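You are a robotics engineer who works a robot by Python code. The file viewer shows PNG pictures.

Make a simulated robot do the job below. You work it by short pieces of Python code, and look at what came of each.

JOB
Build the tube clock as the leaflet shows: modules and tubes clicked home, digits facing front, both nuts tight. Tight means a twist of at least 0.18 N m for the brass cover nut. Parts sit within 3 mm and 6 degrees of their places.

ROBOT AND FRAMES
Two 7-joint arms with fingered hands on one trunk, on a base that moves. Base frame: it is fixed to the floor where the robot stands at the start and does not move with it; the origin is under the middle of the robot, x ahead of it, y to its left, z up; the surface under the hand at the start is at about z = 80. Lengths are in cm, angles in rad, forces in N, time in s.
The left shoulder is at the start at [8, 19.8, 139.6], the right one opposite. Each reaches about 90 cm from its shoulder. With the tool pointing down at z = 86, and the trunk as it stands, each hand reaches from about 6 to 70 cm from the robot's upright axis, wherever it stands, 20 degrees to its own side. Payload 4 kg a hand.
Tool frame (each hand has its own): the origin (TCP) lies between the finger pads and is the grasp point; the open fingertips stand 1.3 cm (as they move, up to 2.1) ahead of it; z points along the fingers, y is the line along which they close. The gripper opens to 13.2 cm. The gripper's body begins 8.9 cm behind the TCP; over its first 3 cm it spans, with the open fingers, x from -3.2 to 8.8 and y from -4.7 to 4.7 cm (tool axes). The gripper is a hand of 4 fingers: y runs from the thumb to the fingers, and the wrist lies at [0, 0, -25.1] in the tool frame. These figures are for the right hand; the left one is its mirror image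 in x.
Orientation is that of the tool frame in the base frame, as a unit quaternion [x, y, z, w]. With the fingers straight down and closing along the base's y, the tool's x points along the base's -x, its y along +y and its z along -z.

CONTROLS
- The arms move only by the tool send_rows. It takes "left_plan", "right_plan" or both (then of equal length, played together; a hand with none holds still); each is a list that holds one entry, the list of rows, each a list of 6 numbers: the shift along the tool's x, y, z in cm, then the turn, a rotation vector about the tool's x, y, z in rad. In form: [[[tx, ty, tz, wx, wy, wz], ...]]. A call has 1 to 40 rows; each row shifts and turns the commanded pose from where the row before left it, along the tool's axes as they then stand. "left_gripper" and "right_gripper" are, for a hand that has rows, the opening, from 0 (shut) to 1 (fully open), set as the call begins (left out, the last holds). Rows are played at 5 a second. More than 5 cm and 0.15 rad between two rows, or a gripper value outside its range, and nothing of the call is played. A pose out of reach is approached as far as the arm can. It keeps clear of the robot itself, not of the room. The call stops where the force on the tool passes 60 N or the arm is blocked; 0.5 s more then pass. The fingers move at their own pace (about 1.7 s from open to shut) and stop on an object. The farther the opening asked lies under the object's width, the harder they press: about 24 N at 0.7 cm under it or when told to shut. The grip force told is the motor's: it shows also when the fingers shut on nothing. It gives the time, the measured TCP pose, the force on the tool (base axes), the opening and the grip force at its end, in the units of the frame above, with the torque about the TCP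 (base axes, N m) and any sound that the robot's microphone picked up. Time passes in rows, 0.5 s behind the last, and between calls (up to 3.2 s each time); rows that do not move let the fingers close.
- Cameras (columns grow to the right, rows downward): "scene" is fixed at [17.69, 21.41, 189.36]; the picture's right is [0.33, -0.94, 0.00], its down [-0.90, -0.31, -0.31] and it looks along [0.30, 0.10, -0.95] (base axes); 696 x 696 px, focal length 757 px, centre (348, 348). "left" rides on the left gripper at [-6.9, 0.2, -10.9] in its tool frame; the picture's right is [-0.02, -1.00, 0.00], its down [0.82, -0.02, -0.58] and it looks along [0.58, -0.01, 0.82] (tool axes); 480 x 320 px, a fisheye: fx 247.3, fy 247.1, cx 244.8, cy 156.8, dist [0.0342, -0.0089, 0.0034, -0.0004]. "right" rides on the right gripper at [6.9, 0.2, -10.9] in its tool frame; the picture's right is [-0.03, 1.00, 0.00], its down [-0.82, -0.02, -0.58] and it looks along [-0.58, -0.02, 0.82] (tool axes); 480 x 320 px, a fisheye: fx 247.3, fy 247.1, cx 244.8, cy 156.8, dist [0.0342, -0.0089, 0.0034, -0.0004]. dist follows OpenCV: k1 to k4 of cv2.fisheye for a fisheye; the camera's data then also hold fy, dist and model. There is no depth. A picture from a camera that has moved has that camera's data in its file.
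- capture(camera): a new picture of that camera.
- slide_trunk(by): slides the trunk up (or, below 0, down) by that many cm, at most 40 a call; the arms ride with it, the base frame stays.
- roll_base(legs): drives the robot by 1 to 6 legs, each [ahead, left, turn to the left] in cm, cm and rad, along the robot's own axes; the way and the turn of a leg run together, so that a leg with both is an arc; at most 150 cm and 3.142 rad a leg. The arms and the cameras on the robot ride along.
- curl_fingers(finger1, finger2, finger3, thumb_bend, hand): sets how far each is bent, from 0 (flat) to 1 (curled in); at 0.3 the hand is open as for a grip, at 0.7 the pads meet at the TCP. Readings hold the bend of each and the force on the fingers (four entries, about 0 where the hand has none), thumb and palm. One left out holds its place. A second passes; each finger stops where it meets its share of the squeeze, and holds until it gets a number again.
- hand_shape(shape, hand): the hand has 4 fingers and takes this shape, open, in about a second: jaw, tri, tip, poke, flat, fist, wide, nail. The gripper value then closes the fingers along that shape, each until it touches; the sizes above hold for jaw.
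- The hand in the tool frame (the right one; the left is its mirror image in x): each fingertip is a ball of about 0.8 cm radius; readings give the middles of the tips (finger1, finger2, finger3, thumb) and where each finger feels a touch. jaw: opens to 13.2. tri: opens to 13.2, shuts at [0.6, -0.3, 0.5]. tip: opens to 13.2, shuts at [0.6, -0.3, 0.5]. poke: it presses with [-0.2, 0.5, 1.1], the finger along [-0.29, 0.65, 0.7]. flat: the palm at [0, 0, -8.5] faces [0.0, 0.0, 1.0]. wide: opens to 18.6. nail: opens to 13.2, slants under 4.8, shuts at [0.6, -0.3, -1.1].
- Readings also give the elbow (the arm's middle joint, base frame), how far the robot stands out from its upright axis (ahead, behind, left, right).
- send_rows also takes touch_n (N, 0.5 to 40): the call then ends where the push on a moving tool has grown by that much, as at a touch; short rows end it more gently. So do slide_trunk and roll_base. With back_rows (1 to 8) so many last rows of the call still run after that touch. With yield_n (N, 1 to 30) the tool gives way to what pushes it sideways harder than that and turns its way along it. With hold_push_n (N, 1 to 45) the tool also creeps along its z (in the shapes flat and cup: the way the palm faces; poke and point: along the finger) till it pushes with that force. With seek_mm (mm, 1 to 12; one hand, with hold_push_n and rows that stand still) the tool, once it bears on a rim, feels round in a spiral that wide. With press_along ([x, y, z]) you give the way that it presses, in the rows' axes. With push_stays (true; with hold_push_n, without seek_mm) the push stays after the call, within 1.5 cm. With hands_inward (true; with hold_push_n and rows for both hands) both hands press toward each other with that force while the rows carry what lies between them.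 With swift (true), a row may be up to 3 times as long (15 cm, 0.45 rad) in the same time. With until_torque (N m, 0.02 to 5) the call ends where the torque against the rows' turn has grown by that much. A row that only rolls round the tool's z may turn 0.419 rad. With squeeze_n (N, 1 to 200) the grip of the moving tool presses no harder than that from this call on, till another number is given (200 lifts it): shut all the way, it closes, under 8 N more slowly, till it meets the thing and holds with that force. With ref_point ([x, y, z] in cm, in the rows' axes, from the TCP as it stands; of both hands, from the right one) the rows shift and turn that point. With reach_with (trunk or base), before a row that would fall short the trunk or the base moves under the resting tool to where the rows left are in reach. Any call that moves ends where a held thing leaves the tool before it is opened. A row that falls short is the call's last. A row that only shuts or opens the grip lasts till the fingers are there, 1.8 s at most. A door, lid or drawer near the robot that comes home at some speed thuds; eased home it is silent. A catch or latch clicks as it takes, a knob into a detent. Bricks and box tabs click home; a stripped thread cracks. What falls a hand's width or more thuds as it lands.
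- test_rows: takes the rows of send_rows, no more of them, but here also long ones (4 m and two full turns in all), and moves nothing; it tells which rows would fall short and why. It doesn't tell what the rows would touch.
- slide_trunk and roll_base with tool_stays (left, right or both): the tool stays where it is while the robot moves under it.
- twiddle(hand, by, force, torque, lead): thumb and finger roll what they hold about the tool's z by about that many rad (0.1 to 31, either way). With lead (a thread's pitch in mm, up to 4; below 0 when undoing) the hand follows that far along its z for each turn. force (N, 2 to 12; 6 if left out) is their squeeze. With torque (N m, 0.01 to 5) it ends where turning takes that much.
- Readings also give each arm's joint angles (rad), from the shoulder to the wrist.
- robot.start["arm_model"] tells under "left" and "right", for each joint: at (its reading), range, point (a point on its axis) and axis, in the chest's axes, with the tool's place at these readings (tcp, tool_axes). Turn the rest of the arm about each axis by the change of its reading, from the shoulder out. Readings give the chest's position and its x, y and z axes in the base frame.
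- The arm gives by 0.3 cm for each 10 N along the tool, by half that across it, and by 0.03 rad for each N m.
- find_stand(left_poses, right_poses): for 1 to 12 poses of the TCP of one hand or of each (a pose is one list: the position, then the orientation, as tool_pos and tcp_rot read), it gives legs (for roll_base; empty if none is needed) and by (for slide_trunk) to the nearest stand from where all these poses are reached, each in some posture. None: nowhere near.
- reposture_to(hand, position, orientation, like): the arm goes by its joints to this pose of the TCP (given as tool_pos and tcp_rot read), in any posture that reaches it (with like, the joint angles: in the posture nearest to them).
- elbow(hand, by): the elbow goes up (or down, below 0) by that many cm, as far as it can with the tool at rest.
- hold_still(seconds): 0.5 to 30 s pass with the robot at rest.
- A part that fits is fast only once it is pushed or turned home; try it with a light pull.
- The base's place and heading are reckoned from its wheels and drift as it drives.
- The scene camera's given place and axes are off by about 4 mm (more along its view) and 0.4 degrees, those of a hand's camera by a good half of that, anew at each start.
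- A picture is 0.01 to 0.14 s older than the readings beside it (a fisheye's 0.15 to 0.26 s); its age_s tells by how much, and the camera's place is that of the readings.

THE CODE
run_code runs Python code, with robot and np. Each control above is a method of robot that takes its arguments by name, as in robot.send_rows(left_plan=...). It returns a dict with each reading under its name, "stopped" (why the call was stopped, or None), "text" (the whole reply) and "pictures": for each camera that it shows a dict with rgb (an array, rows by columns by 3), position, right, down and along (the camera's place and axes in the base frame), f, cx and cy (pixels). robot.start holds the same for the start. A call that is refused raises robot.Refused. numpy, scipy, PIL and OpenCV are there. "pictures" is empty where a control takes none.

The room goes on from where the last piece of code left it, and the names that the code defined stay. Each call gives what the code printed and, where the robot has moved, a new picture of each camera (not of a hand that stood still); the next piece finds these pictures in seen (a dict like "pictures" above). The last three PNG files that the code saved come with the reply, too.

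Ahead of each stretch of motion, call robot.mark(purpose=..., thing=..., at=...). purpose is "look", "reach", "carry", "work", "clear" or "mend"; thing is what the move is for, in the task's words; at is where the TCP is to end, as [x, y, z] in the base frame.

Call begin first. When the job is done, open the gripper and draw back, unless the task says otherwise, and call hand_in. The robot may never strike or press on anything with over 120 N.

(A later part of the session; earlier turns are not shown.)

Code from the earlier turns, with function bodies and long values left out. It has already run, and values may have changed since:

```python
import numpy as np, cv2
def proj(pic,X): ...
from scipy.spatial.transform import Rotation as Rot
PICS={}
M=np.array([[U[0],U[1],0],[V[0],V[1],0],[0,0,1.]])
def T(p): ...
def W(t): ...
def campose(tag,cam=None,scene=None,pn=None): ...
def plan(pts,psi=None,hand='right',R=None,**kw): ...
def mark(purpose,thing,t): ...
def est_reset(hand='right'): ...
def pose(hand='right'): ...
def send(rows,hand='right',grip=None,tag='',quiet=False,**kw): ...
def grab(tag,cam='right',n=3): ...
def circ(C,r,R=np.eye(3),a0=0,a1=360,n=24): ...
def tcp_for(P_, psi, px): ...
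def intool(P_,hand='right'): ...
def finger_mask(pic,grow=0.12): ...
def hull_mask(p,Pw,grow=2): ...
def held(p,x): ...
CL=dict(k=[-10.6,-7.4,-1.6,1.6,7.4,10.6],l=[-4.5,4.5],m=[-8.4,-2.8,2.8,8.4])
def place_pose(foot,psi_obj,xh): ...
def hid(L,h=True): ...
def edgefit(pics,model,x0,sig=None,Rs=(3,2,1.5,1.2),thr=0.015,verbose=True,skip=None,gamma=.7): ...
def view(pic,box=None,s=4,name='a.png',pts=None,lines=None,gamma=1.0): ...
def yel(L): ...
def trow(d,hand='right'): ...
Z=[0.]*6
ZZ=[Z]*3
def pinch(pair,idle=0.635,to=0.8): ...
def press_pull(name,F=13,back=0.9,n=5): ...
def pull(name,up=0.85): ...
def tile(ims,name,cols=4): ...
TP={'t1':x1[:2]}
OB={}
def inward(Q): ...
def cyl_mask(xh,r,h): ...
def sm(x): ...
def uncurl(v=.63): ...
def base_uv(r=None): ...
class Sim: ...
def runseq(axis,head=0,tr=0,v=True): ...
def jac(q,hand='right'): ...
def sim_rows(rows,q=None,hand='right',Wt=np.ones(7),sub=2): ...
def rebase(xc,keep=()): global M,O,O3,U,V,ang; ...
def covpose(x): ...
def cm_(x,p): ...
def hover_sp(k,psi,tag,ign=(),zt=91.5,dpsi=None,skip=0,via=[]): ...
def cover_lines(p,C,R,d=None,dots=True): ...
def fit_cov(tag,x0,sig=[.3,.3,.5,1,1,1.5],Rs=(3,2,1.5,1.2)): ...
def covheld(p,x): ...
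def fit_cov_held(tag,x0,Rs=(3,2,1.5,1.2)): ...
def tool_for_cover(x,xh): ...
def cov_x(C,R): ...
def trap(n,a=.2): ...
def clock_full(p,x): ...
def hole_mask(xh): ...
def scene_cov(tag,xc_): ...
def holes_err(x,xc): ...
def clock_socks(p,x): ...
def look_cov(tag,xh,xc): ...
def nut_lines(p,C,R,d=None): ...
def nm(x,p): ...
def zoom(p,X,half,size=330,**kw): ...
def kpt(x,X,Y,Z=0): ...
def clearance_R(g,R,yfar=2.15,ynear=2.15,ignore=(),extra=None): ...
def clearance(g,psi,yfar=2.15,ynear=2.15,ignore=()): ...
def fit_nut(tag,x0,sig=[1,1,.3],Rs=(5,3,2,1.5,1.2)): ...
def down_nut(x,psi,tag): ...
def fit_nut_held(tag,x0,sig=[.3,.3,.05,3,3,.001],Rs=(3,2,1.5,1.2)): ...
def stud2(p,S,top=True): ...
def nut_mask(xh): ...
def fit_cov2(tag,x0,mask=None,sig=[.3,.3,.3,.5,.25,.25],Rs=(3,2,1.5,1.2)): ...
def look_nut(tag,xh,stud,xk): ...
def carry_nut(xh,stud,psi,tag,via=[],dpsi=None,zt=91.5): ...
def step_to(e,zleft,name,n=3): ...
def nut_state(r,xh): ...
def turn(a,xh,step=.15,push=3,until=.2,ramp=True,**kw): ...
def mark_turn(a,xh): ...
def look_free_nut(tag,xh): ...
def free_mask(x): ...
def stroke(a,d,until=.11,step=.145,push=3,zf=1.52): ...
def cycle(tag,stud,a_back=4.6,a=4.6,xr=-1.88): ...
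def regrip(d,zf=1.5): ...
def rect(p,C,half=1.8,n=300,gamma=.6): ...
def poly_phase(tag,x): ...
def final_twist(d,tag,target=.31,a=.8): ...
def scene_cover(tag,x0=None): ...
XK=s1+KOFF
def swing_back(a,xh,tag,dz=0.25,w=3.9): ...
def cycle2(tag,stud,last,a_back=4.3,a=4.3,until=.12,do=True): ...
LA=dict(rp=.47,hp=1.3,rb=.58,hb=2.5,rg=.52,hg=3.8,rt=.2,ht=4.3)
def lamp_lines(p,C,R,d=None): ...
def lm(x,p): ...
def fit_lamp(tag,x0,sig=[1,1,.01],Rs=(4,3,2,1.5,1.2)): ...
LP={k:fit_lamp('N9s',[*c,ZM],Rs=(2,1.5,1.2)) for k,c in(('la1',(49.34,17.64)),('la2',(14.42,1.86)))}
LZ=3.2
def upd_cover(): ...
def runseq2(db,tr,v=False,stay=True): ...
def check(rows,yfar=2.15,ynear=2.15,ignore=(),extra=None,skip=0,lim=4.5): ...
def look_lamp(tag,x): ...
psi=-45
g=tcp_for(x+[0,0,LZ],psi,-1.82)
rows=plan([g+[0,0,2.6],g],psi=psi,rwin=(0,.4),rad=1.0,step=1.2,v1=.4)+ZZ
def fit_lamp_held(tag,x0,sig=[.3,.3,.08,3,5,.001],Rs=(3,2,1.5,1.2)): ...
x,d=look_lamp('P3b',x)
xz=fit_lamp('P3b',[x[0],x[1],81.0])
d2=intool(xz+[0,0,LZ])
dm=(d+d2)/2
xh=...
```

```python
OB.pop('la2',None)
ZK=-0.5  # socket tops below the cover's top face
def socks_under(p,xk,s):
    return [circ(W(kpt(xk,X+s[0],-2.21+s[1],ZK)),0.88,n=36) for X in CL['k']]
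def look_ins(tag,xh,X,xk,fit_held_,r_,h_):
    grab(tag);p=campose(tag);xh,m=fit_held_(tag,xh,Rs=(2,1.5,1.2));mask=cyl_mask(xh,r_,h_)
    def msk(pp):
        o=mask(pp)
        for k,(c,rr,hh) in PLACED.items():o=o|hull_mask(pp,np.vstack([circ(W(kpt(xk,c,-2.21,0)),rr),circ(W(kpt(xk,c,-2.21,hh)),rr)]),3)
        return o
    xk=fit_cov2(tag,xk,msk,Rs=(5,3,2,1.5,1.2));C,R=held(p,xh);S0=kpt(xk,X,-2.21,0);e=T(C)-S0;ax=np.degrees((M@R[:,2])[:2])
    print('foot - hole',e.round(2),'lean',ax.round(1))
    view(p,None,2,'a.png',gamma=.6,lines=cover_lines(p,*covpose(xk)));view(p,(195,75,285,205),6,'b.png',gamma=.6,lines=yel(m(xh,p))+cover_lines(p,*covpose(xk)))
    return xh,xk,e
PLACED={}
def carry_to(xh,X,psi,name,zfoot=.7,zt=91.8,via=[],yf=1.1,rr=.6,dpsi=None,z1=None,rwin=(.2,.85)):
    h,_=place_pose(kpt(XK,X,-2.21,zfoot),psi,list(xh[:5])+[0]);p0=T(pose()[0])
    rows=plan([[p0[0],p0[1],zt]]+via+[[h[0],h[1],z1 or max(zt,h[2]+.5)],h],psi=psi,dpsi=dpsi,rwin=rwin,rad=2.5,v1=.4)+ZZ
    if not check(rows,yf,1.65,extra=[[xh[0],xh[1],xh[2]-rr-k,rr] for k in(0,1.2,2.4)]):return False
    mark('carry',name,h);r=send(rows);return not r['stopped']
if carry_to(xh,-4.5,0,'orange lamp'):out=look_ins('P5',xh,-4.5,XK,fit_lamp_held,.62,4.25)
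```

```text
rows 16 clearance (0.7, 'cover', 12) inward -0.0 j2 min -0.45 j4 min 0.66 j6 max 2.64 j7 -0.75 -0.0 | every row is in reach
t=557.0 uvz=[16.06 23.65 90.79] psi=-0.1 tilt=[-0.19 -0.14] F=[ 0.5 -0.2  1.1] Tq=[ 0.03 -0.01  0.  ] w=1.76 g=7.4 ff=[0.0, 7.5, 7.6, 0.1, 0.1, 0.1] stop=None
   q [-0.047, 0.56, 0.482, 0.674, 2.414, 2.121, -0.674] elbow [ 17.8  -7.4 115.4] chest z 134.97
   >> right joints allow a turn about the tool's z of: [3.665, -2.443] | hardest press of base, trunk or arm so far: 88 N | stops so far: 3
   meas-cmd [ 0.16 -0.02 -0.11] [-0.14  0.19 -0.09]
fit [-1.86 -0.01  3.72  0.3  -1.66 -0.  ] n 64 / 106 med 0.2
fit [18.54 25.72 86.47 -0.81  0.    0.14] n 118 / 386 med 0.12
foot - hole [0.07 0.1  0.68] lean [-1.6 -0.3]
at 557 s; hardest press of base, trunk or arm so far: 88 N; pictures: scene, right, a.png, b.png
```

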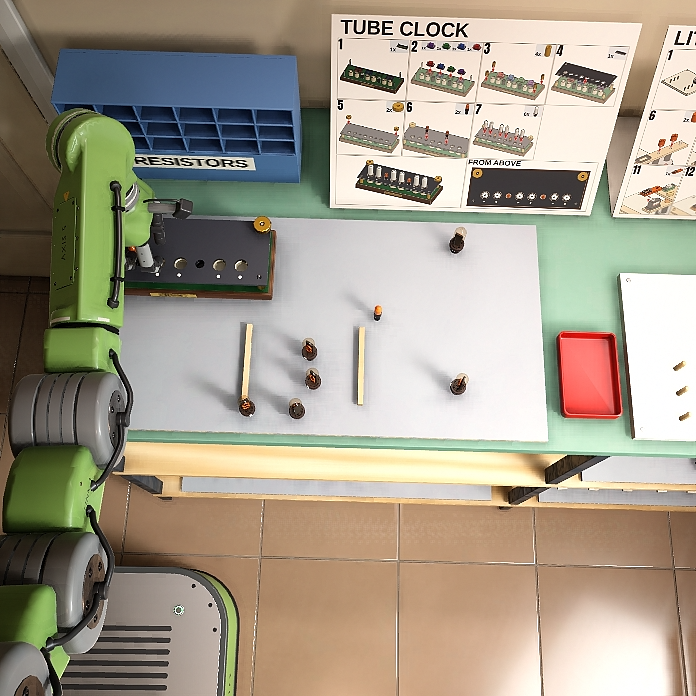

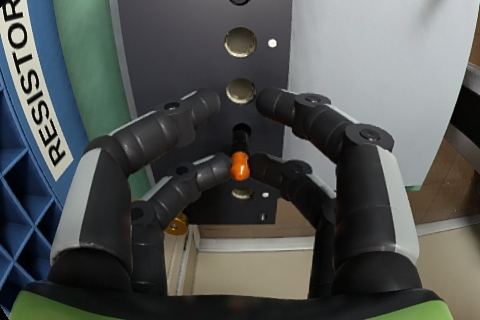

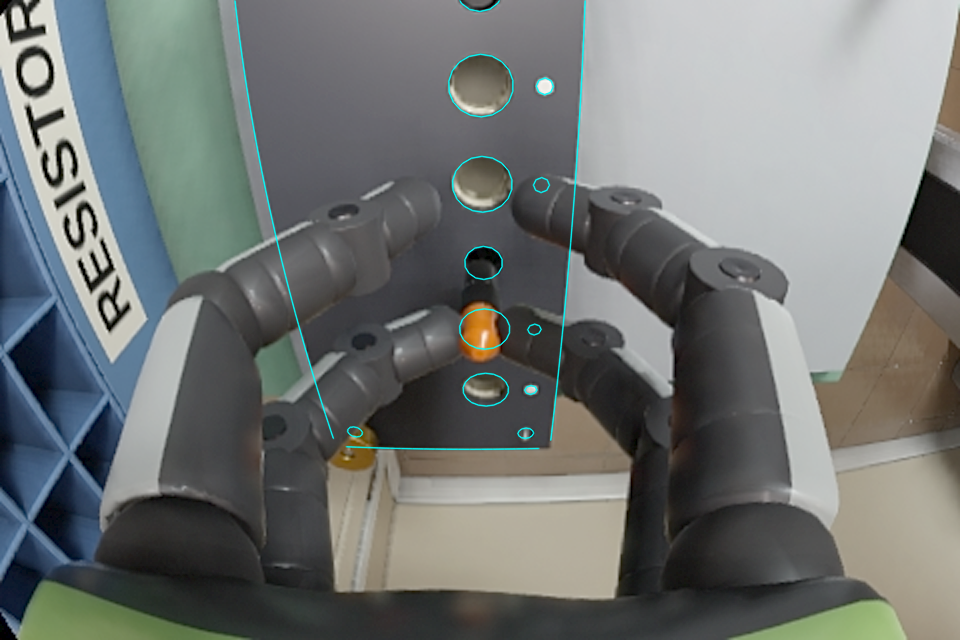

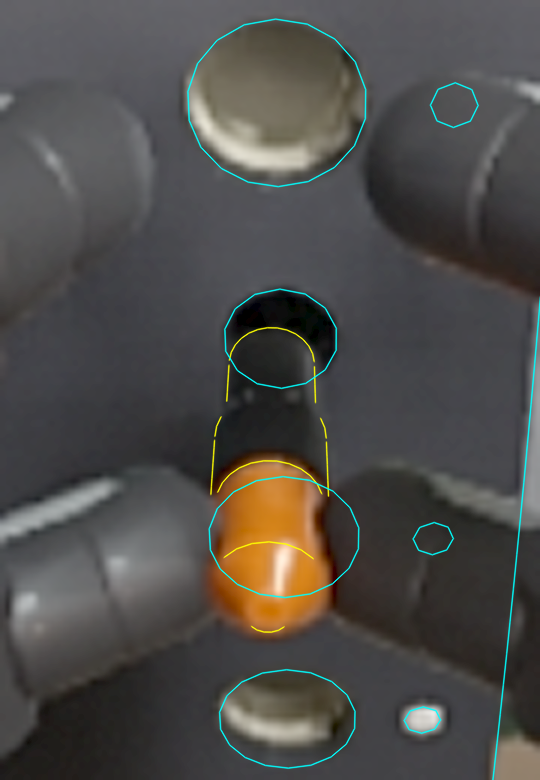

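```python
xh,xk,e=out;p=campose('P5')
ims=[]
for X in(1.6,-1.6,4.5):
    for ln in(None,1):
        L=[circ(W(kpt(xk,X,-2.21,ZK)),0.88 if X!=4.5 else .52,n=36),(circ(W(kpt(xk,X,-2.21,-.36)),.96 if X!=4.5 else .66,n=36),(255,0,255))] if ln else None
        ims.append(zoom(p,W(kpt(xk,X,-2.21,-.2)),1.3,400,gamma=.5,lines=L))
tile(ims[:4],'a.png',4)
p=campose('N13');xk2=fit_cov2('N13',XK);ims=[]
for X in(-10.6,-7.4,-4.5):
    L=[circ(W(kpt(xk2,X,-2.21,ZK)),0.88 if X!=-4.5 else .52,n=36),(circ(W(kpt(xk2,X,-2.21,-.36)),.96 if X!=-4.5 else .66,n=36),(255,0,255))]
    ims+=[zoom(p,W(kpt(xk2,X,-2.21,-.2)),1.3,400,gamma=.4),zoom(p,W(kpt(xk2,X,-2.21,-.2)),1.3,400,gamma=.4,lines=L)]
tile(ims,'b.png',4)
```

```text
fit [18.47 25.93 86.43 -0.95 -0.09  0.16] n 197 / 386 med 0.15
at 557 s; hardest press of base, trunk or arm so far: 88 N; pictures: a.png, b.png
```

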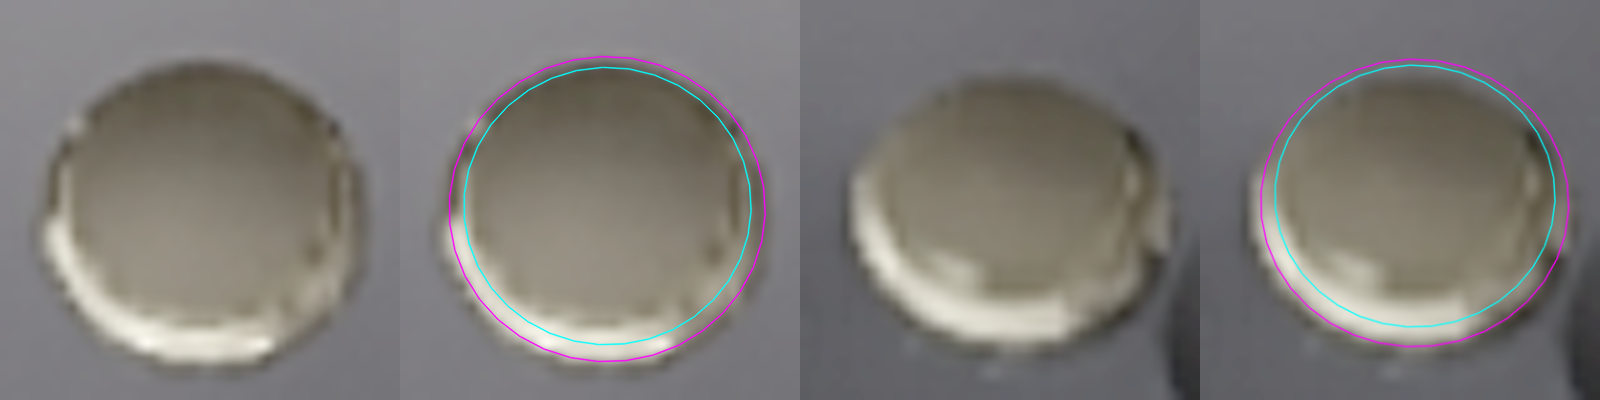

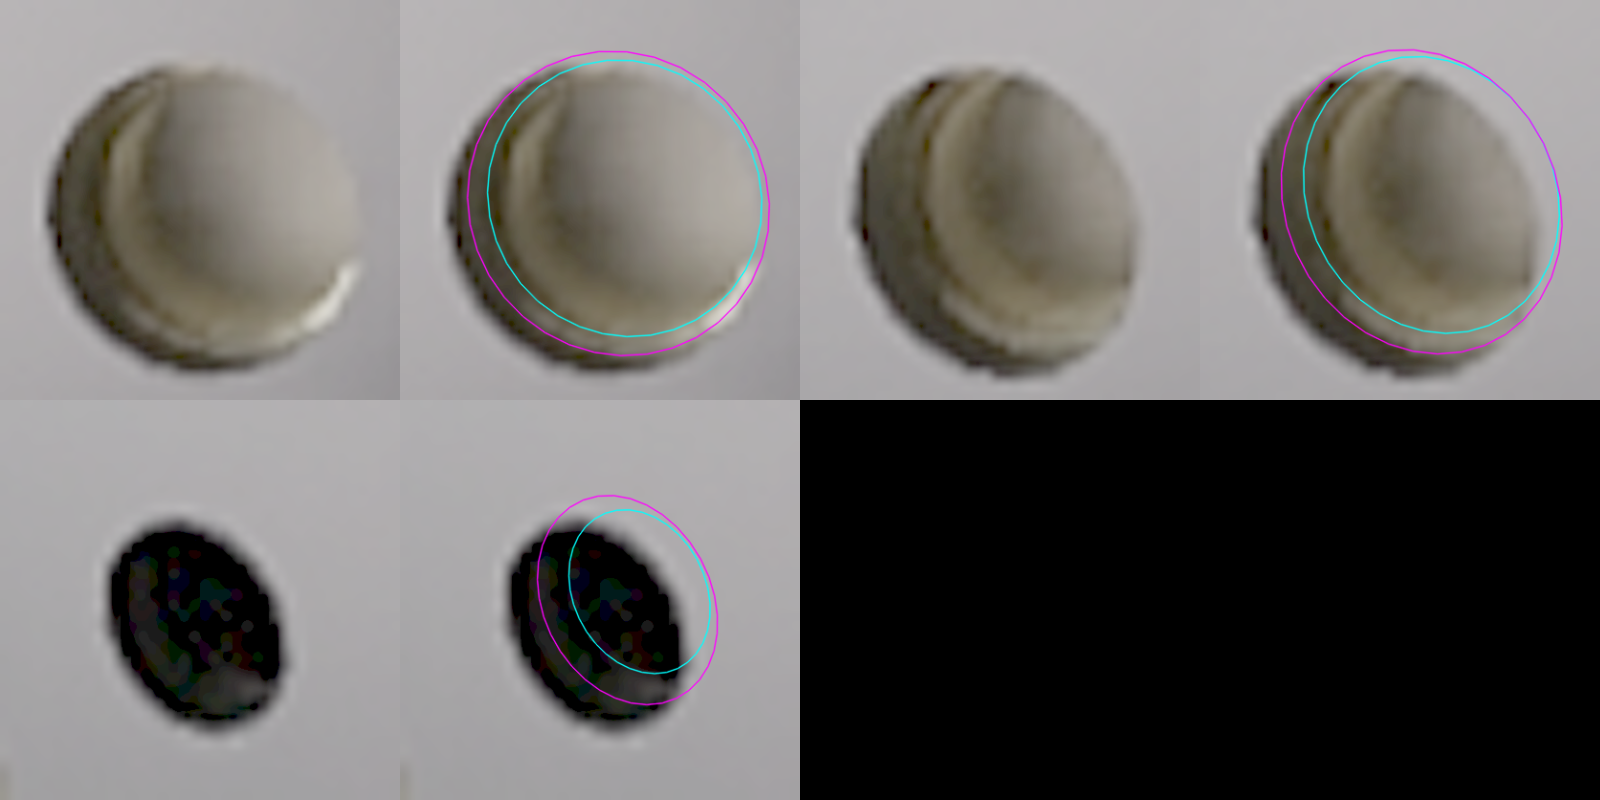

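```python
SOFF=np.array([.03,.01,0])
def insert(e,depth,name,touch=4):
    z0=T(pose()[0])[2]-e[2];mark('carry',name,T(pose()[0])-[e[0],e[1],e[2]+depth])
    d1=max(e[2]-.1,.05);rows=[trow([-e[0]*.6,-e[1]*.6,-d1*.35]),trow([-e[0]*.4,-e[1]*.4,-d1*.65])]
    rest=depth+.1+.1;n=int(np.ceil(rest/.22));rows+=[trow([0,0,-rest/n])]*n
    r=send(rows+ZZ[:2],touch_n=touch);print('foot below cover top',round(z0-T(r['right_tool_pos'])[2],2),r['right_fingertips']);return r
r=insert(e-SOFF,1.95,'orange lamp')
out=look_ins('P6',xh,-4.5,xk,fit_lamp_held,.62,4.25)
```

```text
t=560.1 uvz=[15.95 23.57 88.64] psi=-0.1 tilt=[-0.19 -0.14] F=[ 0.6 -0.4  2.7] Tq=[-0.01  0.07 -0.01] w=1.76 g=8.2 ff=[0.0, 8.6, 8.4, 0.1, 0.0, 0.0] stop=stopped in row 13 (right hand): the force on the tool changed by as much as was asked; the commanded pose now lies on the row's line, as far along as the tool got
   q [-0.049, 0.581, 0.414, 0.663, 2.464, 2.037, -0.625] elbow [ 17.6  -7.3 114.7] chest z 134.97
   >> right joints allow a turn about the tool's z of: [3.665, -2.443] | heard: snap | hardest press of base, trunk or arm so far: 88 N | stops so far: 3 | stopped in row 13 (right hand): the force on the tool changed by as much as was asked; the commanded pose now lies on the row's line, as far along as the tool got
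foot below cover top 1.55 [[1.8, 1.72, 0.52], [-1.76, 1.05, 0.22], [-1.75, -1.09, 0.2], [1.77, -1.65, 0.49]]
fit [-1.88  0.04  3.71 -0.37 -1.79 -0.  ] n 46 / 106 med 0.25
fit [18.68 25.6  86.51 -0.86  0.04  0.21] n 115 / 386 med 0.16
foot - hole [-0.09  0.07 -1.59] lean [-1.6  0.5]
at 560 s; hardest press of base, trunk or arm so far: 88 N; pictures: scene, right, a.png, b.png
```

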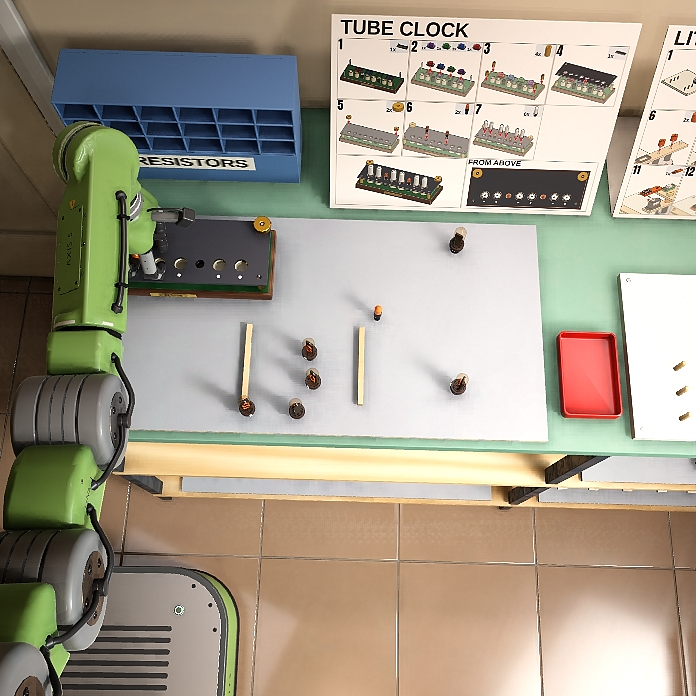

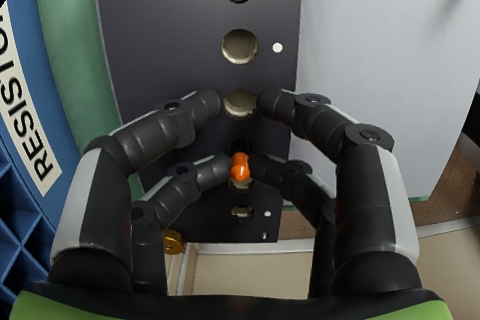

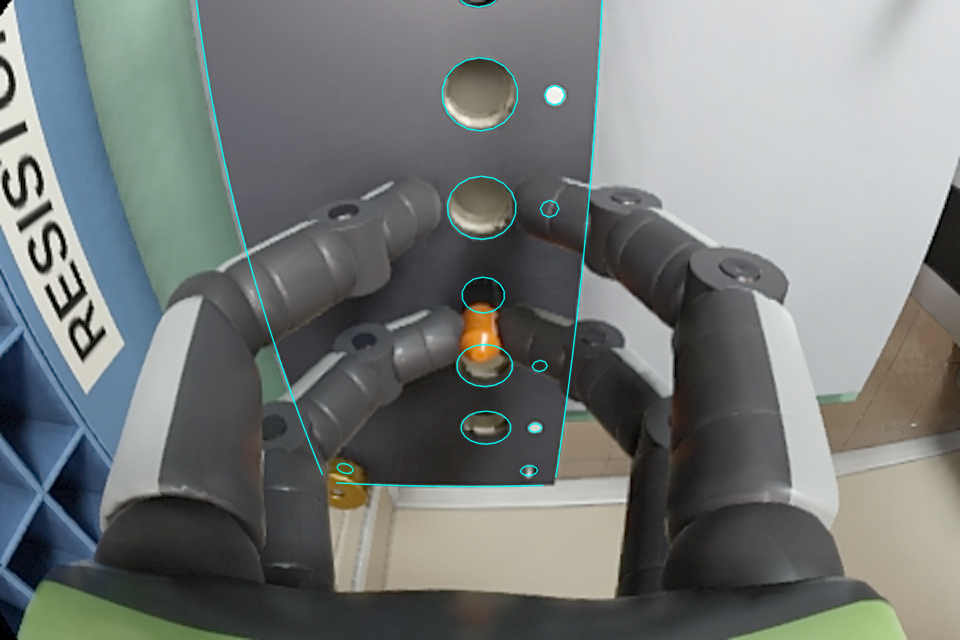

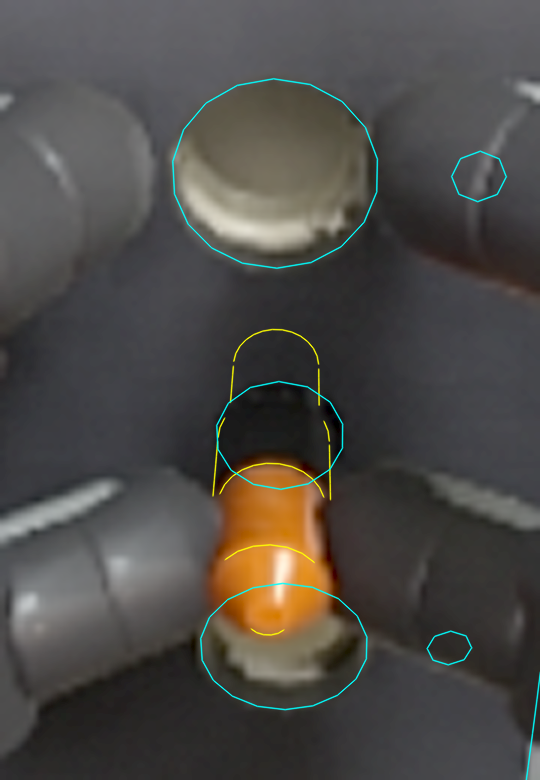

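```python
sn=press_pull('orange lamp',F=8,n=4)
grab('P7');p=campose('P7');xh2,m=fit_lamp_held('P7',xh,Rs=(2,1.5,1.2));xk2=fit_cov2('P7',xk,cyl_mask(xh,.62,4.25));print('foot-hole',(T(held(p,xh2)[0])-kpt(xk2,-4.5,-2.21)).round(2))
f=pull('orange lamp',0.7)
grab('P8');p=campose('P8');xh2,m=fit_lamp_held('P8',xh,Rs=(2,1.5,1.2));xk2=fit_cov2('P8',xk,cyl_mask(xh,.62,4.25));print('foot-hole',(T(held(p,xh2)[0])-kpt(xk2,-4.5,-2.21)).round(2))
tile([view(campose(t),(205,115,275,200),6,None,gamma=.5) for t in('P6','P7','P8')],'b.png',3)
```

```text
t=561.0 uvz=[15.85 23.67 88.55] psi=-0.2 tilt=[-0.23  0.12] F=[ 1.1 -2.2  7.7] Tq=[-0.01  0.14  0.01] w=1.76 g=8.6 ff=[0.1, 10.6, 8.4, 0.1, 0.0, 0.1] stop=None
   q [-0.047, 0.588, 0.403, 0.66, 2.473, 2.025, -0.62] elbow [ 17.9  -7.2 114.6] chest z 135.07
   >> right joints allow a turn about the tool's z of: [3.665, -2.443] | hardest press of base, trunk or arm so far: 88 N | stops so far: 3
fit [-1.88  0.08  3.71 -0.74 -2.35 -0.  ] n 46 / 106 med 0.23
fit [18.61 25.69 86.5  -0.95  0.02  0.23] n 120 / 386 med 0.15
foot-hole [-0.12  0.05 -1.66]
pull [ 1.1 -0.8 -0.4] z [15.8  23.67 88.67] [0.0, 7.9, 7.1, 0.0, 0.0, 0.0] []
fit [-1.88  0.04  3.71 -0.5  -0.88 -0.  ] n 48 / 106 med 0.2
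fit [18.54 25.7  86.5  -1.    0.    0.22] n 118 / 386 med 0.17
foot-hole [-0.1   0.06 -1.56]
at 562 s; hardest press of base, trunk or arm so far: 88 N; pictures: scene, b.png
```

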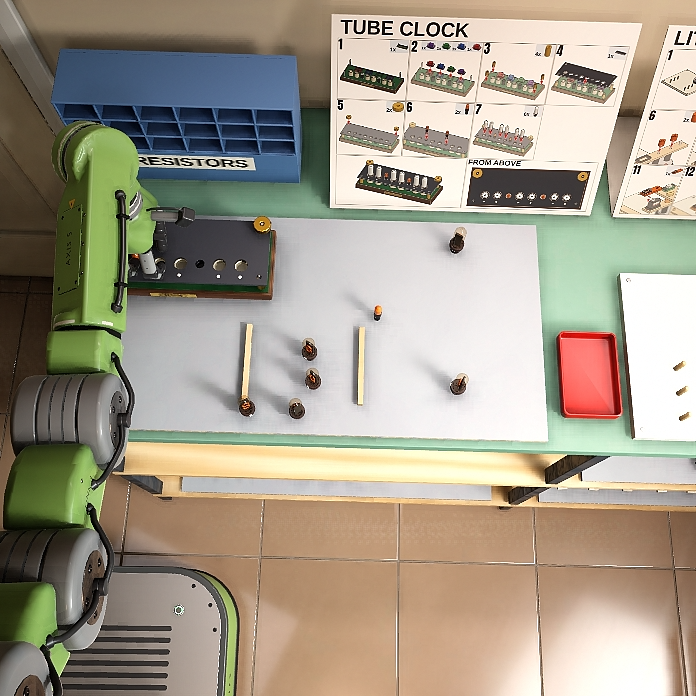

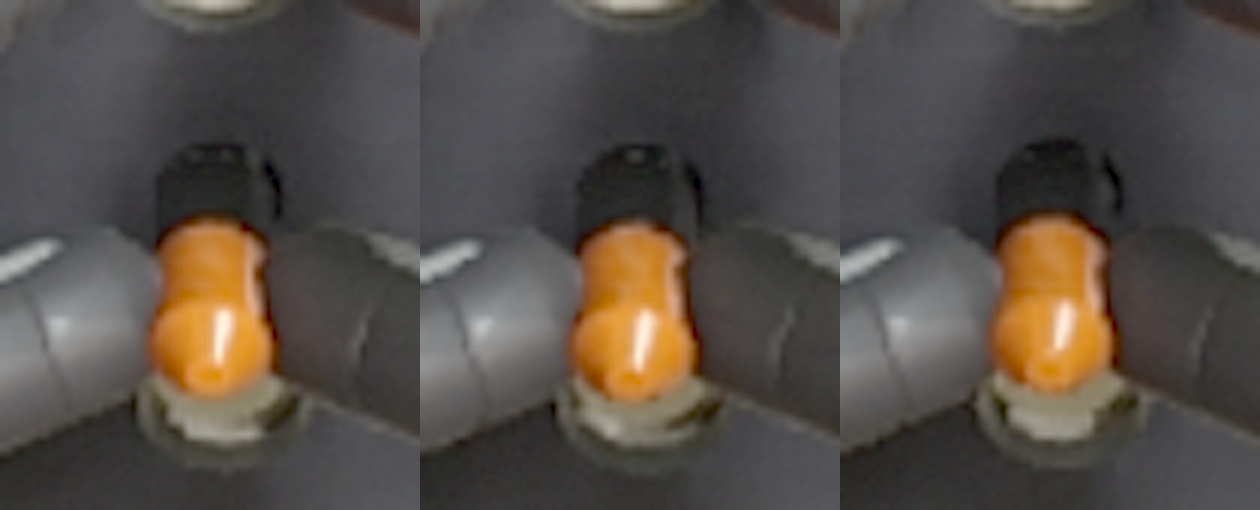

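```python
mark('work','orange lamp',T(pose()[0])+[0,0,.15])
r=send([trow([0,0,.08])]*2+[Z]*2,quiet=True);f=(M@np.array(r['right_mean force'])).round(1);print(f,[l for l in r['text'].split('\n') if 'heard' in l],r['right_finger forces']);est_reset()
grab('P9');p=campose('P9');xh2,m=fit_lamp_held('P9',xh,Rs=(2,1.5,1.2));xk2=fit_cov2('P9',xk,cyl_mask(xh,.62,4.25));print('foot-hole',(T(held(p,xh2)[0])-kpt(xk2,-4.5,-2.21)).round(2))
```

```text
[ 1.1 -0.8 -4.1] [] [0.1, 6.8, 6.4, 0.0, 0.1, 0.0]
fit [-1.82  0.03  3.72 -0.19 -0.69 -0.  ] n 45 / 106 med 0.19
fit [18.63 25.74 86.64 -1.01  0.03  0.3 ] n 121 / 386 med 0.18
foot-hole [-0.03  0.06 -1.46]
at 563 s; hardest press of base, trunk or arm so far: 88 N; pictures: scene
```

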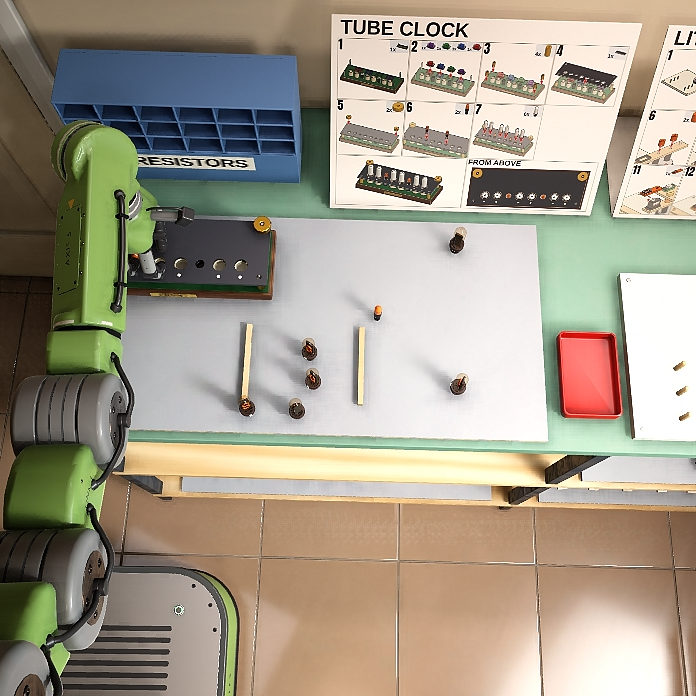

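```python
XK=np.array([18.58,25.7,86.48,-.9,0,0]);upd_cover()
PLACED['laL']=(-4.5,.6,2.7);OB['laL']=[(*kpt(XK,-4.5,-2.21)[:2],.6,89.2)]
p0=T(pose()[0]);mark('clear','orange lamp',p0+[0,0,2.5]);uncurl(.63)
psi=-30;xl=LP['la1']+[.15,0,0];g=tcp_for(xl+[0,0,LZ],psi,-1.82);h=g+[0,0,1.6]
rows=plan([[p0[0],p0[1],91.9],[g[0],g[1],89.8],h],psi=psi,rwin=(0.15,.8),rad=1.5)+ZZ
if check(rows,2.0,2.0,skip=1):
    mark('reach','orange lamp',h);send(rows);x,d=look_lamp('Q0',xl)
```

```text
open [[1.75, 2.0, 0.47], [-1.73, 1.83, 0.36], [-1.7, -1.92, 0.37], [1.91, -1.92, 0.5]] [0.1, 0.0, 0.0, 0.0, 0.0, 0.0]
rows 17 clearance (0.64, 'la1', 13) inward -0.0 j2 min 0.45 j4 min 0.5 j6 max 2.19 j7 -0.77 -0.63 | every row is in reach
t=568.4 uvz=[50.93 16.57 86.38] psi=-30.1 tilt=[-0.12  0.32] F=[0.9 0.  0.4] Tq=[-0.02  0.04 -0.02] w=2.36 g=0.1 ff=[0.0, 0.1, 0.0, 0.0, 0.1, 0.1] stop=None
   q [0.585, 0.792, 0.197, 0.525, 2.569, 1.829, -0.63] elbow [ 34.6  -8.9 117. ] chest z 134.94
   >> right joints allow a turn about the tool's z of: [3.665, -2.443] | hardest press of base, trunk or arm so far: 88 N | stops so far: 3
   meas-cmd [-0.14 -0.1   0.03] [ 0.32  0.12 -0.09]
fit [49.52 17.6  80.96] n 80 / 93 med 0.13
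bulb in tool [-1.77 -0.09  2.21]
at 568 s; hardest press of base, trunk or arm so far: 88 N; pictures: scene, right, b.png
```

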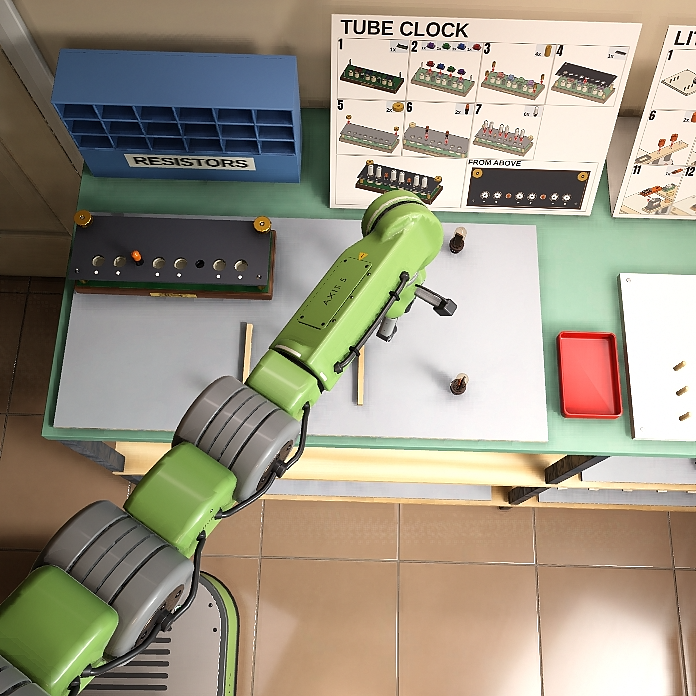

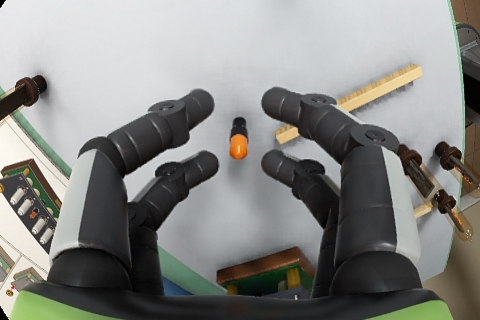

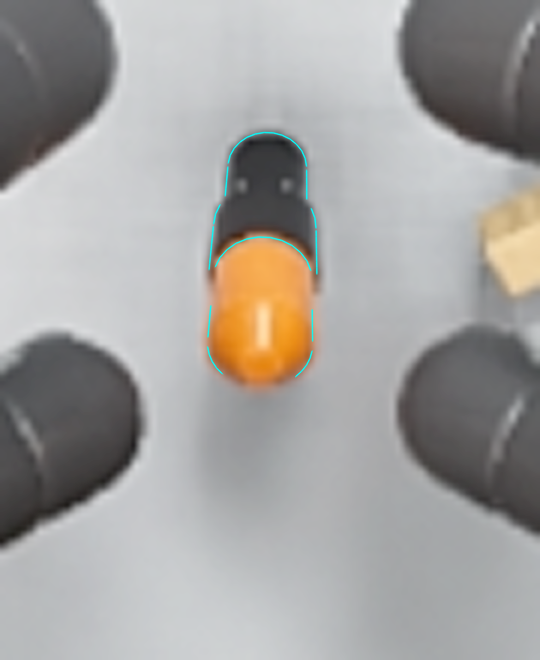

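```python
def centre_loop(look,x,d,tag,px=-1.84,zt=.55,tolx=.08,toly=.11,name='orange lamp'):
    e=np.array([d[0]-px,d[1],d[2]-zt]);mark('reach',name,T(pose()[0]+pose()[1]@e))
    n=max(1,int(np.ceil(e[2]/.6)));fz=np.diff(np.r_[0,sm(np.linspace(0,1,n+1)[1:])]);fx=np.zeros(n);fx[0]=1
    send([[float(e[0]*a),float(e[1]*a),float(e[2]*b),0,0,0] for a,b in zip(fx,fz)]+ZZ,quiet=True)
    for i in range(3):
        x,d=look(tag+str(i),x);e=np.array([d[0]-px,d[1]])
        if abs(e[0])<tolx and abs(e[1])<toly:return x,d,True
        if i<2:send([[float(e[0]*.7*(abs(e[0])>.04)),float(e[1]*.7*(abs(e[1])>.06)),0,0,0,0]]+ZZ,quiet=True)
    return x,d,False
x,d,ok=centre_loop(look_lamp,x,d,'Q1_')
if ok:
    ok=pinch('far',.655);grab('Q2');xh,m=fit_lamp_held('Q2',[d[0],0,d[2]+LZ-.05,0,0,0]);p=campose('Q2');view(p,(195,95,285,205),6,'c.png',lines=yel(m(xh,p)),gamma=.7)
    if ok and max(abs(xh[3]),abs(xh[4]))<4:
        OB.pop('la1',None)
        if carry_to(xh,4.5,0,'orange lamp',zt=92):out=look_ins('Q3',xh,4.5,XK,fit_lamp_held,.62,4.25)
```

```text
fit [49.57 17.52 80.93] n 80 / 93 med 0.1
bulb in tool [-1.74  0.04  0.57]
fit [49.5  17.65 80.95] n 79 / 93 med 0.13
bulb in tool [-1.93 -0.07  0.54]
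fit [49.49 17.59 80.89] n 80 / 93 med 0.14
bulb in tool [-1.81  0.06  0.6 ]
pinch ff [0.0, 8.1, 8.0, 0.0, 0.1, 0.1] tips [[1.79, 1.7, 0.48], [-1.74, 1.08, 0.16], [-1.81, -0.97, 0.07], [1.83, -1.54, 0.53]] touch [None, [-1.75, 0.7, 0.22], [-1.66, -0.51, 0.1], None] F [0.3 0.1 0.1] None
fit [-1.82 -0.01  3.75  0.71 -0.28  0.  ] n 71 / 106 med 0.14
rows 16 clearance (0.7, 'cover', 12) inward -0.0 j2 min 0.51 j4 min 0.46 j6 max 2.18 j7 -0.94 -0.58 | every row is in reach
t=576.3 uvz=[24.93 23.51 90.81] psi=0.3 tilt=[ 0.07 -0.09] F=[ 0.4 -1.2  0.7] Tq=[ 0.   -0.02 -0.01] w=1.79 g=7.6 ff=[0.0, 7.5, 7.3, 0.1, 0.0, 0.0] stop=None
   q [0.11, 0.564, 0.48, 0.667, 2.412, 2.119, -0.836] elbow [ 21.5  -7.3 115.6] chest z 134.89
   >> right joints allow a turn about the tool's z of: [3.84, -2.269] | hardest press of base, trunk or arm so far: 88 N | stops so far: 3
   meas-cmd [ 0.06  0.1  -0.12] [-0.09 -0.07  0.32]
fit [-1.74 -0.05  3.76  1.69 -1.72  0.  ] n 64 / 106 med 0.3
fit [18.63 25.74 86.49 -1.06 -0.04  0.23] n 175 / 386 med 0.15
foot - hole [0.06 0.04 0.67] lean [-1.7 -1.7]
at 576 s; hardest press of base, trunk or arm so far: 88 N; pictures: scene, right, c.png, a.png, b.png
```

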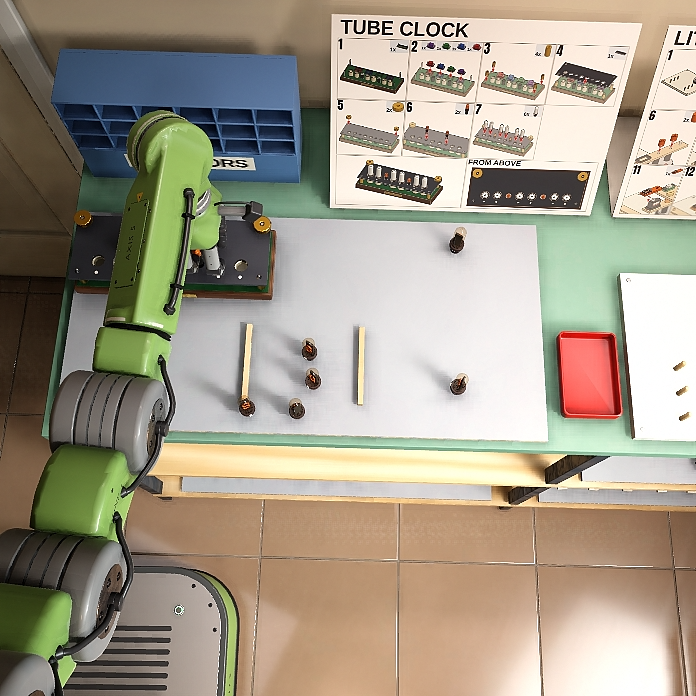

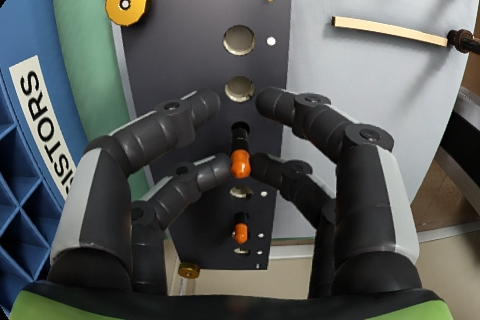

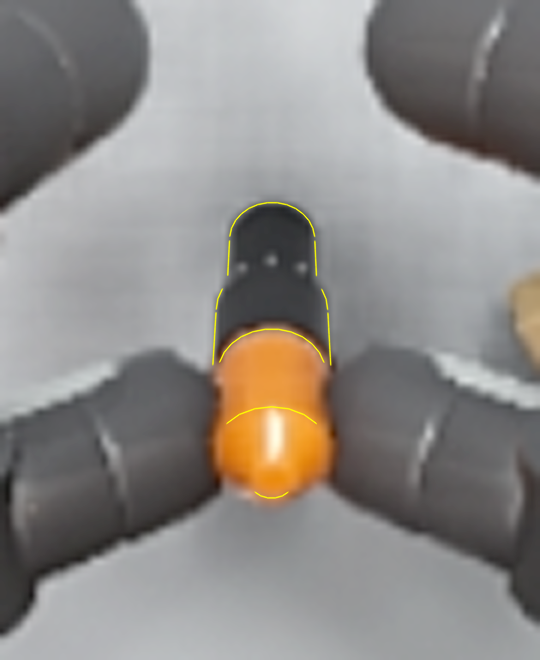

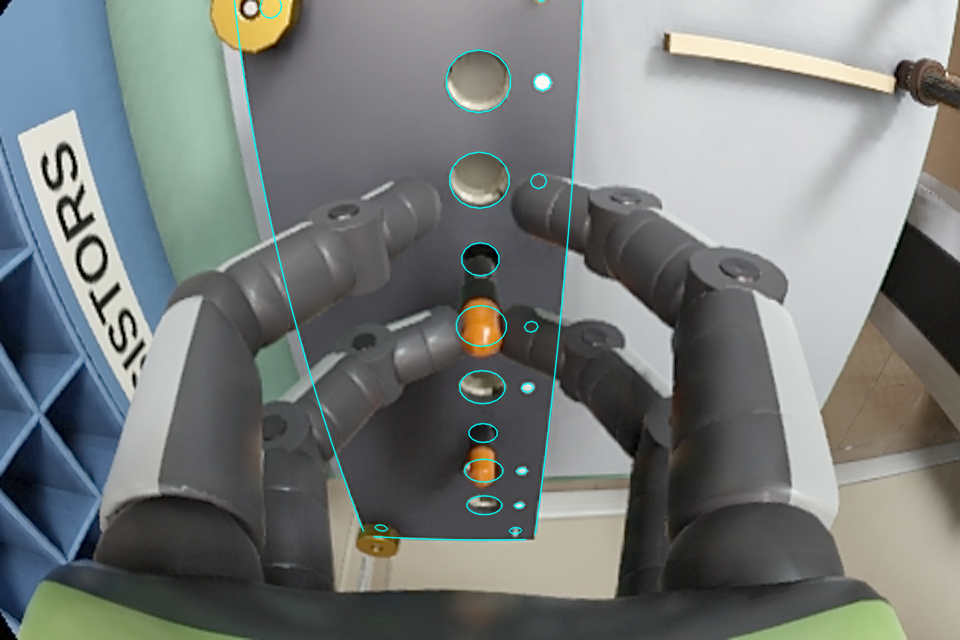

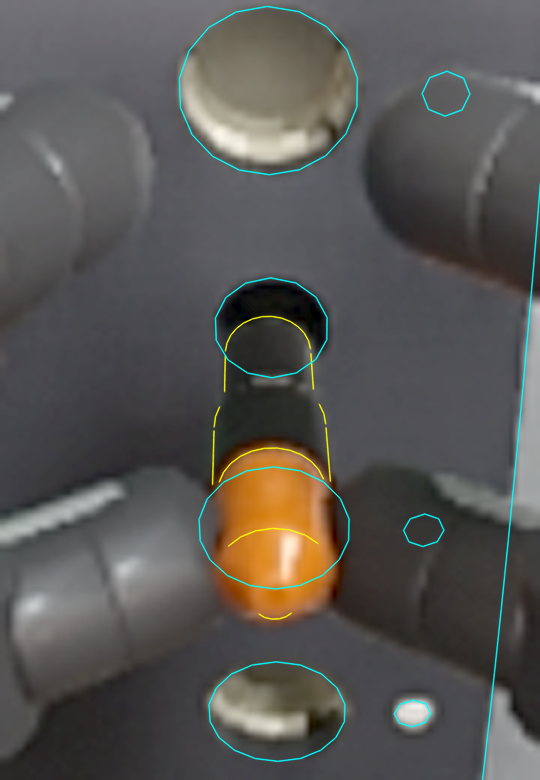

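```python
xh,xk,e=out
def heard(r): return [l for l in r['text'].split('\n') if 'heard' in l]
r=insert(e-[.05,.04,0],1.85,'orange lamp');sn=bool(heard(r))
def depth(tag,xh,xk,X,fit_,r_,h_):
    grab(tag);p=campose(tag);xh2,m=fit_(tag,xh,Rs=(2,1.5,1.2));xk2=fit_cov2(tag,xk,cyl_mask(xh,r_,h_));e=T(held(p,xh2)[0])-kpt(xk2,X,-2.21);print('foot-hole',e.round(2));return e
e1=depth('Q4',xh,xk,4.5,fit_lamp_held,.62,4.25)
if e1[2]<-1.1:
    sn=press_pull('orange lamp',F=8,n=4) or sn
    e2=depth('Q5',xh,xk,4.5,fit_lamp_held,.62,4.25)
    if sn:f=pull('orange lamp',0.8);e3=depth('Q6',xh,xk,4.5,fit_lamp_held,.62,4.25)
view(campose('Q4'),(195,75,285,205),6,'b.png',gamma=.6)
```

```text
t=579.4 uvz=[24.9  23.45 88.63] psi=0.3 tilt=[ 0.07 -0.09] F=[-1.8  0.2  1.8] Tq=[ 0.02  0.05 -0.03] w=1.79 g=8.1 ff=[0.1, 8.4, 8.2, 0.0, 0.0, 0.0] stop=stopped in row 13 (right hand): the force on the tool changed by as much as was asked; the commanded pose now lies on the row's line, as far along as the tool got
   q [0.11, 0.586, 0.414, 0.656, 2.461, 2.035, -0.789] elbow [ 21.5  -7.1 114.8] chest z 134.89
   >> right joints allow a turn about the tool's z of: [3.84, -2.269] | heard: snap | hardest press of base, trunk or arm so far: 88 N | stops so far: 3 | stopped in row 13 (right hand): the force on the tool changed by as much as was asked; the commanded pose now lies on the row's line, as far along as the tool got
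foot below cover top 1.61 [[1.79, 1.7, 0.48], [-1.74, 1.08, 0.16], [-1.81, -0.97, 0.07], [1.83, -1.54, 0.53]]
fit [-1.82 -0.    3.76  1.09 -0.64  0.  ] n 46 / 106 med 0.15
fit [18.66 25.66 86.46 -0.86  0.    0.14] n 160 / 386 med 0.2
foot-hole [-0.04  0.06 -1.58]
t=580.6 uvz=[24.82 23.44 88.59] psi=0.2 tilt=[-0.16  0.02] F=[-0.8 -0.7  6.6] Tq=[-0.01  0.13  0.07] w=1.79 g=9.6 ff=[0.0, 9.9, 9.5, 0.0, 0.1, 0.1] stop=None
   q [0.11, 0.592, 0.403, 0.654, 2.47, 2.023, -0.782] elbow [ 21.8  -7.  115. ] chest z 135.0
   >> right joints allow a turn about the tool's z of: [3.84, -2.269] | hardest press of base, trunk or arm so far: 88 N | stops so far: 3
fit [-1.86  0.07  3.75  0.4  -0.96 -0.  ] n 44 / 106 med 0.13
fit [18.6  25.6  86.54 -0.9  -0.05  0.25] n 156 / 386 med 0.18
foot-hole [-0.11  0.05 -1.68]
pull [-1.9  0.4 -2.4] z [24.75 23.48 88.72] [0.0, 6.9, 7.1, 0.1, 0.0, 0.0] []
fit [-1.76  0.03  3.75  0.33 -0.9  -0.  ] n 43 / 106 med 0.22
fit [18.54 25.68 86.5  -0.95 -0.    0.22] n 159 / 386 med 0.16
foot-hole [-0.01  0.05 -1.52]
at 582 s; hardest press of base, trunk or arm so far: 88 N; pictures: scene, right, b.png
```

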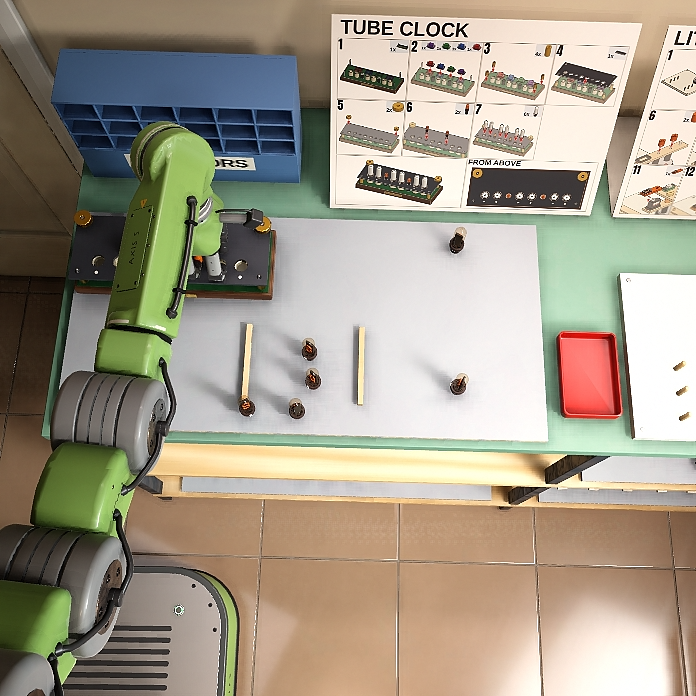

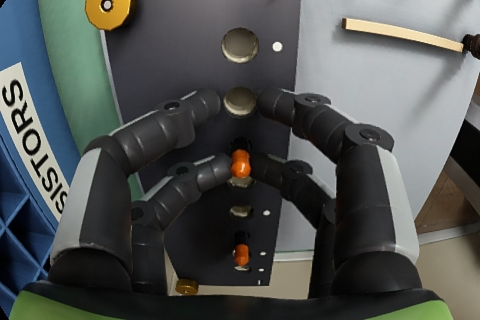

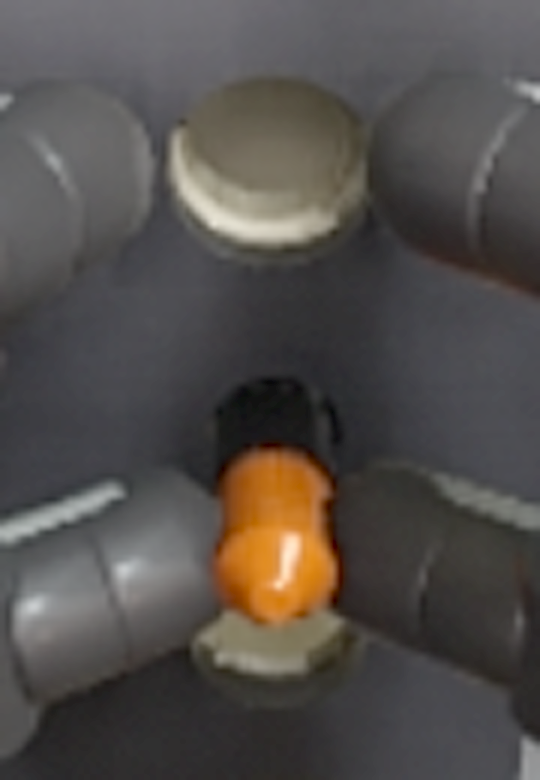

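```python
SOFF=np.array([-.02,.055,0])
def tube_views(k,maxD=27):
    out=[]
    for t in PICS:
        if PICS[t].get('tool_pos') is None or t.endswith('l'):continue
        pp=campose(t);X=W([*TP[k],84.8]);q=proj(pp,X);d=X-pp['position'];D=np.linalg.norm(d);el=np.degrees(np.arcsin(-d[2]/D))
        if not(8<q[0]<472 and 8<q[1]<270 and D<maxD and d@pp['along']>0):continue
        m=finger_mask(pp);qs=np.round(proj(pp,[W([*TP[k],z]) for z in(83,84.8,87)])).astype(int)
        if ((qs<0)|(qs>[479,319])).any() or m[qs[:,1],qs[:,0]].sum()>0:continue
        dt=M@(-d);out.append((t,D,el,np.degrees(np.arctan2(dt[1],dt[0]))))
    return out
for k in TP:print(k,[(t,round(D),round(el),round(az)) for t,D,el,az in tube_views(k,30)])
```

```text
t1 [('B1', 21, 35, 1), ('G1', 18, 40, -36), ('G2', 17, 34, -36), ('H1', 17, 44, -127), ('H2', 15, 38, -127), ('I1', 26, 27, -94), ('I2', 25, 22, -95), ('I3', 25, 22, -95), ('I4', 25, 24, -92), ('I5', 24, 20, -92), ('I6', 25, 23, -93), ('I7', 24, 20, -94), ('I8', 24, 24, -93), ('I9', 25, 26, -93), ('I12', 23, 18, -93), ('I13', 24, 25, -93)]
t2 [('I1', 12, 83, -160), ('I2', 10, 80, -166), ('I3', 10, 80, -166), ('I5', 8, 85, 153), ('I6', 9, 86, 155), ('I7', 8, 81, 138), ('I8', 10, 82, 136), ('I9', 11, 83, 134), ('I10', 7, 76, 131), ('I11', 7, 76, 128), ('I15', 13, 38, 82), ('N0', 18, 34, -127)]
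t3 [('F1', 21, 59, 0), ('G3', 25, 43, 88), ('K1', 18, 40, -23), ('K2', 17, 34, -20), ('K3', 17, 34, -20), ('M3', 29, 36, 92), ('M4', 28, 34, 92), ('M5', 28, 34, 92), ('M6', 28, 33, 92), ('M21', 27, 31, 131)]
t4 [('E1', 27, 26, 16), ('E2', 26, 21, 16), ('K1', 17, 44, -5), ('K2', 15, 38, -1), ('K3', 15, 38, -1), ('Q1_0', 21, 31, 20), ('Q1_1', 21, 31, 20), ('Q1_2', 21, 31, 21), ('Q2', 21, 31, 21)]
t5 [('Q0', 25, 30, 30)]
t6 [('L0', 14, 51, 84), ('L3', 14, 48, 78), ('L4', 14, 48, 78), ('Q1_0', 30, 21, 22), ('Q1_1', 30, 21, 22), ('Q1_2', 30, 21, 22), ('Q2', 30, 21, 22)]
at 582 s; hardest press of base, trunk or arm so far: 88 N; pictures: none, as the robot has not moved
```

```python
def tz(k,t,size=400,half=3.9,**kw):
    pp=campose(t);im=zoom(pp,W([*TP[k],84.6]),half,size,gamma=.6,**kw);dt=M@(pp['position']-W([*TP[k],84.6]));cv2.putText(im,f'{k} {t} az{np.degrees(np.arctan2(dt[1],dt[0])):.0f} el{np.degrees(np.arcsin(dt[2]/np.linalg.norm(dt))):.0f}',(2,14),0,.5,(255,0,0));return im
tile([tz('t1',t) for t in('B1','G2','H2','I2')]+[tz('t2',t) for t in('I2','I6','I15','N0')],'a.png',4)
tile([tz('t3',t) for t in('F1','G3','K2','M1')]+[tz('t4',t) for t in('K1','K2','Q2','N1')],'b.png',4)
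tile([tz('t6',t) for t in('L0','L2','K5','J5')]+[tz('t5',t) for t in('J5','Q0','N0','N1')],'c.png',4)
```

```text
at 582 s; hardest press of base, trunk or arm so far: 88 N; pictures: a.png, b.png, c.png
```

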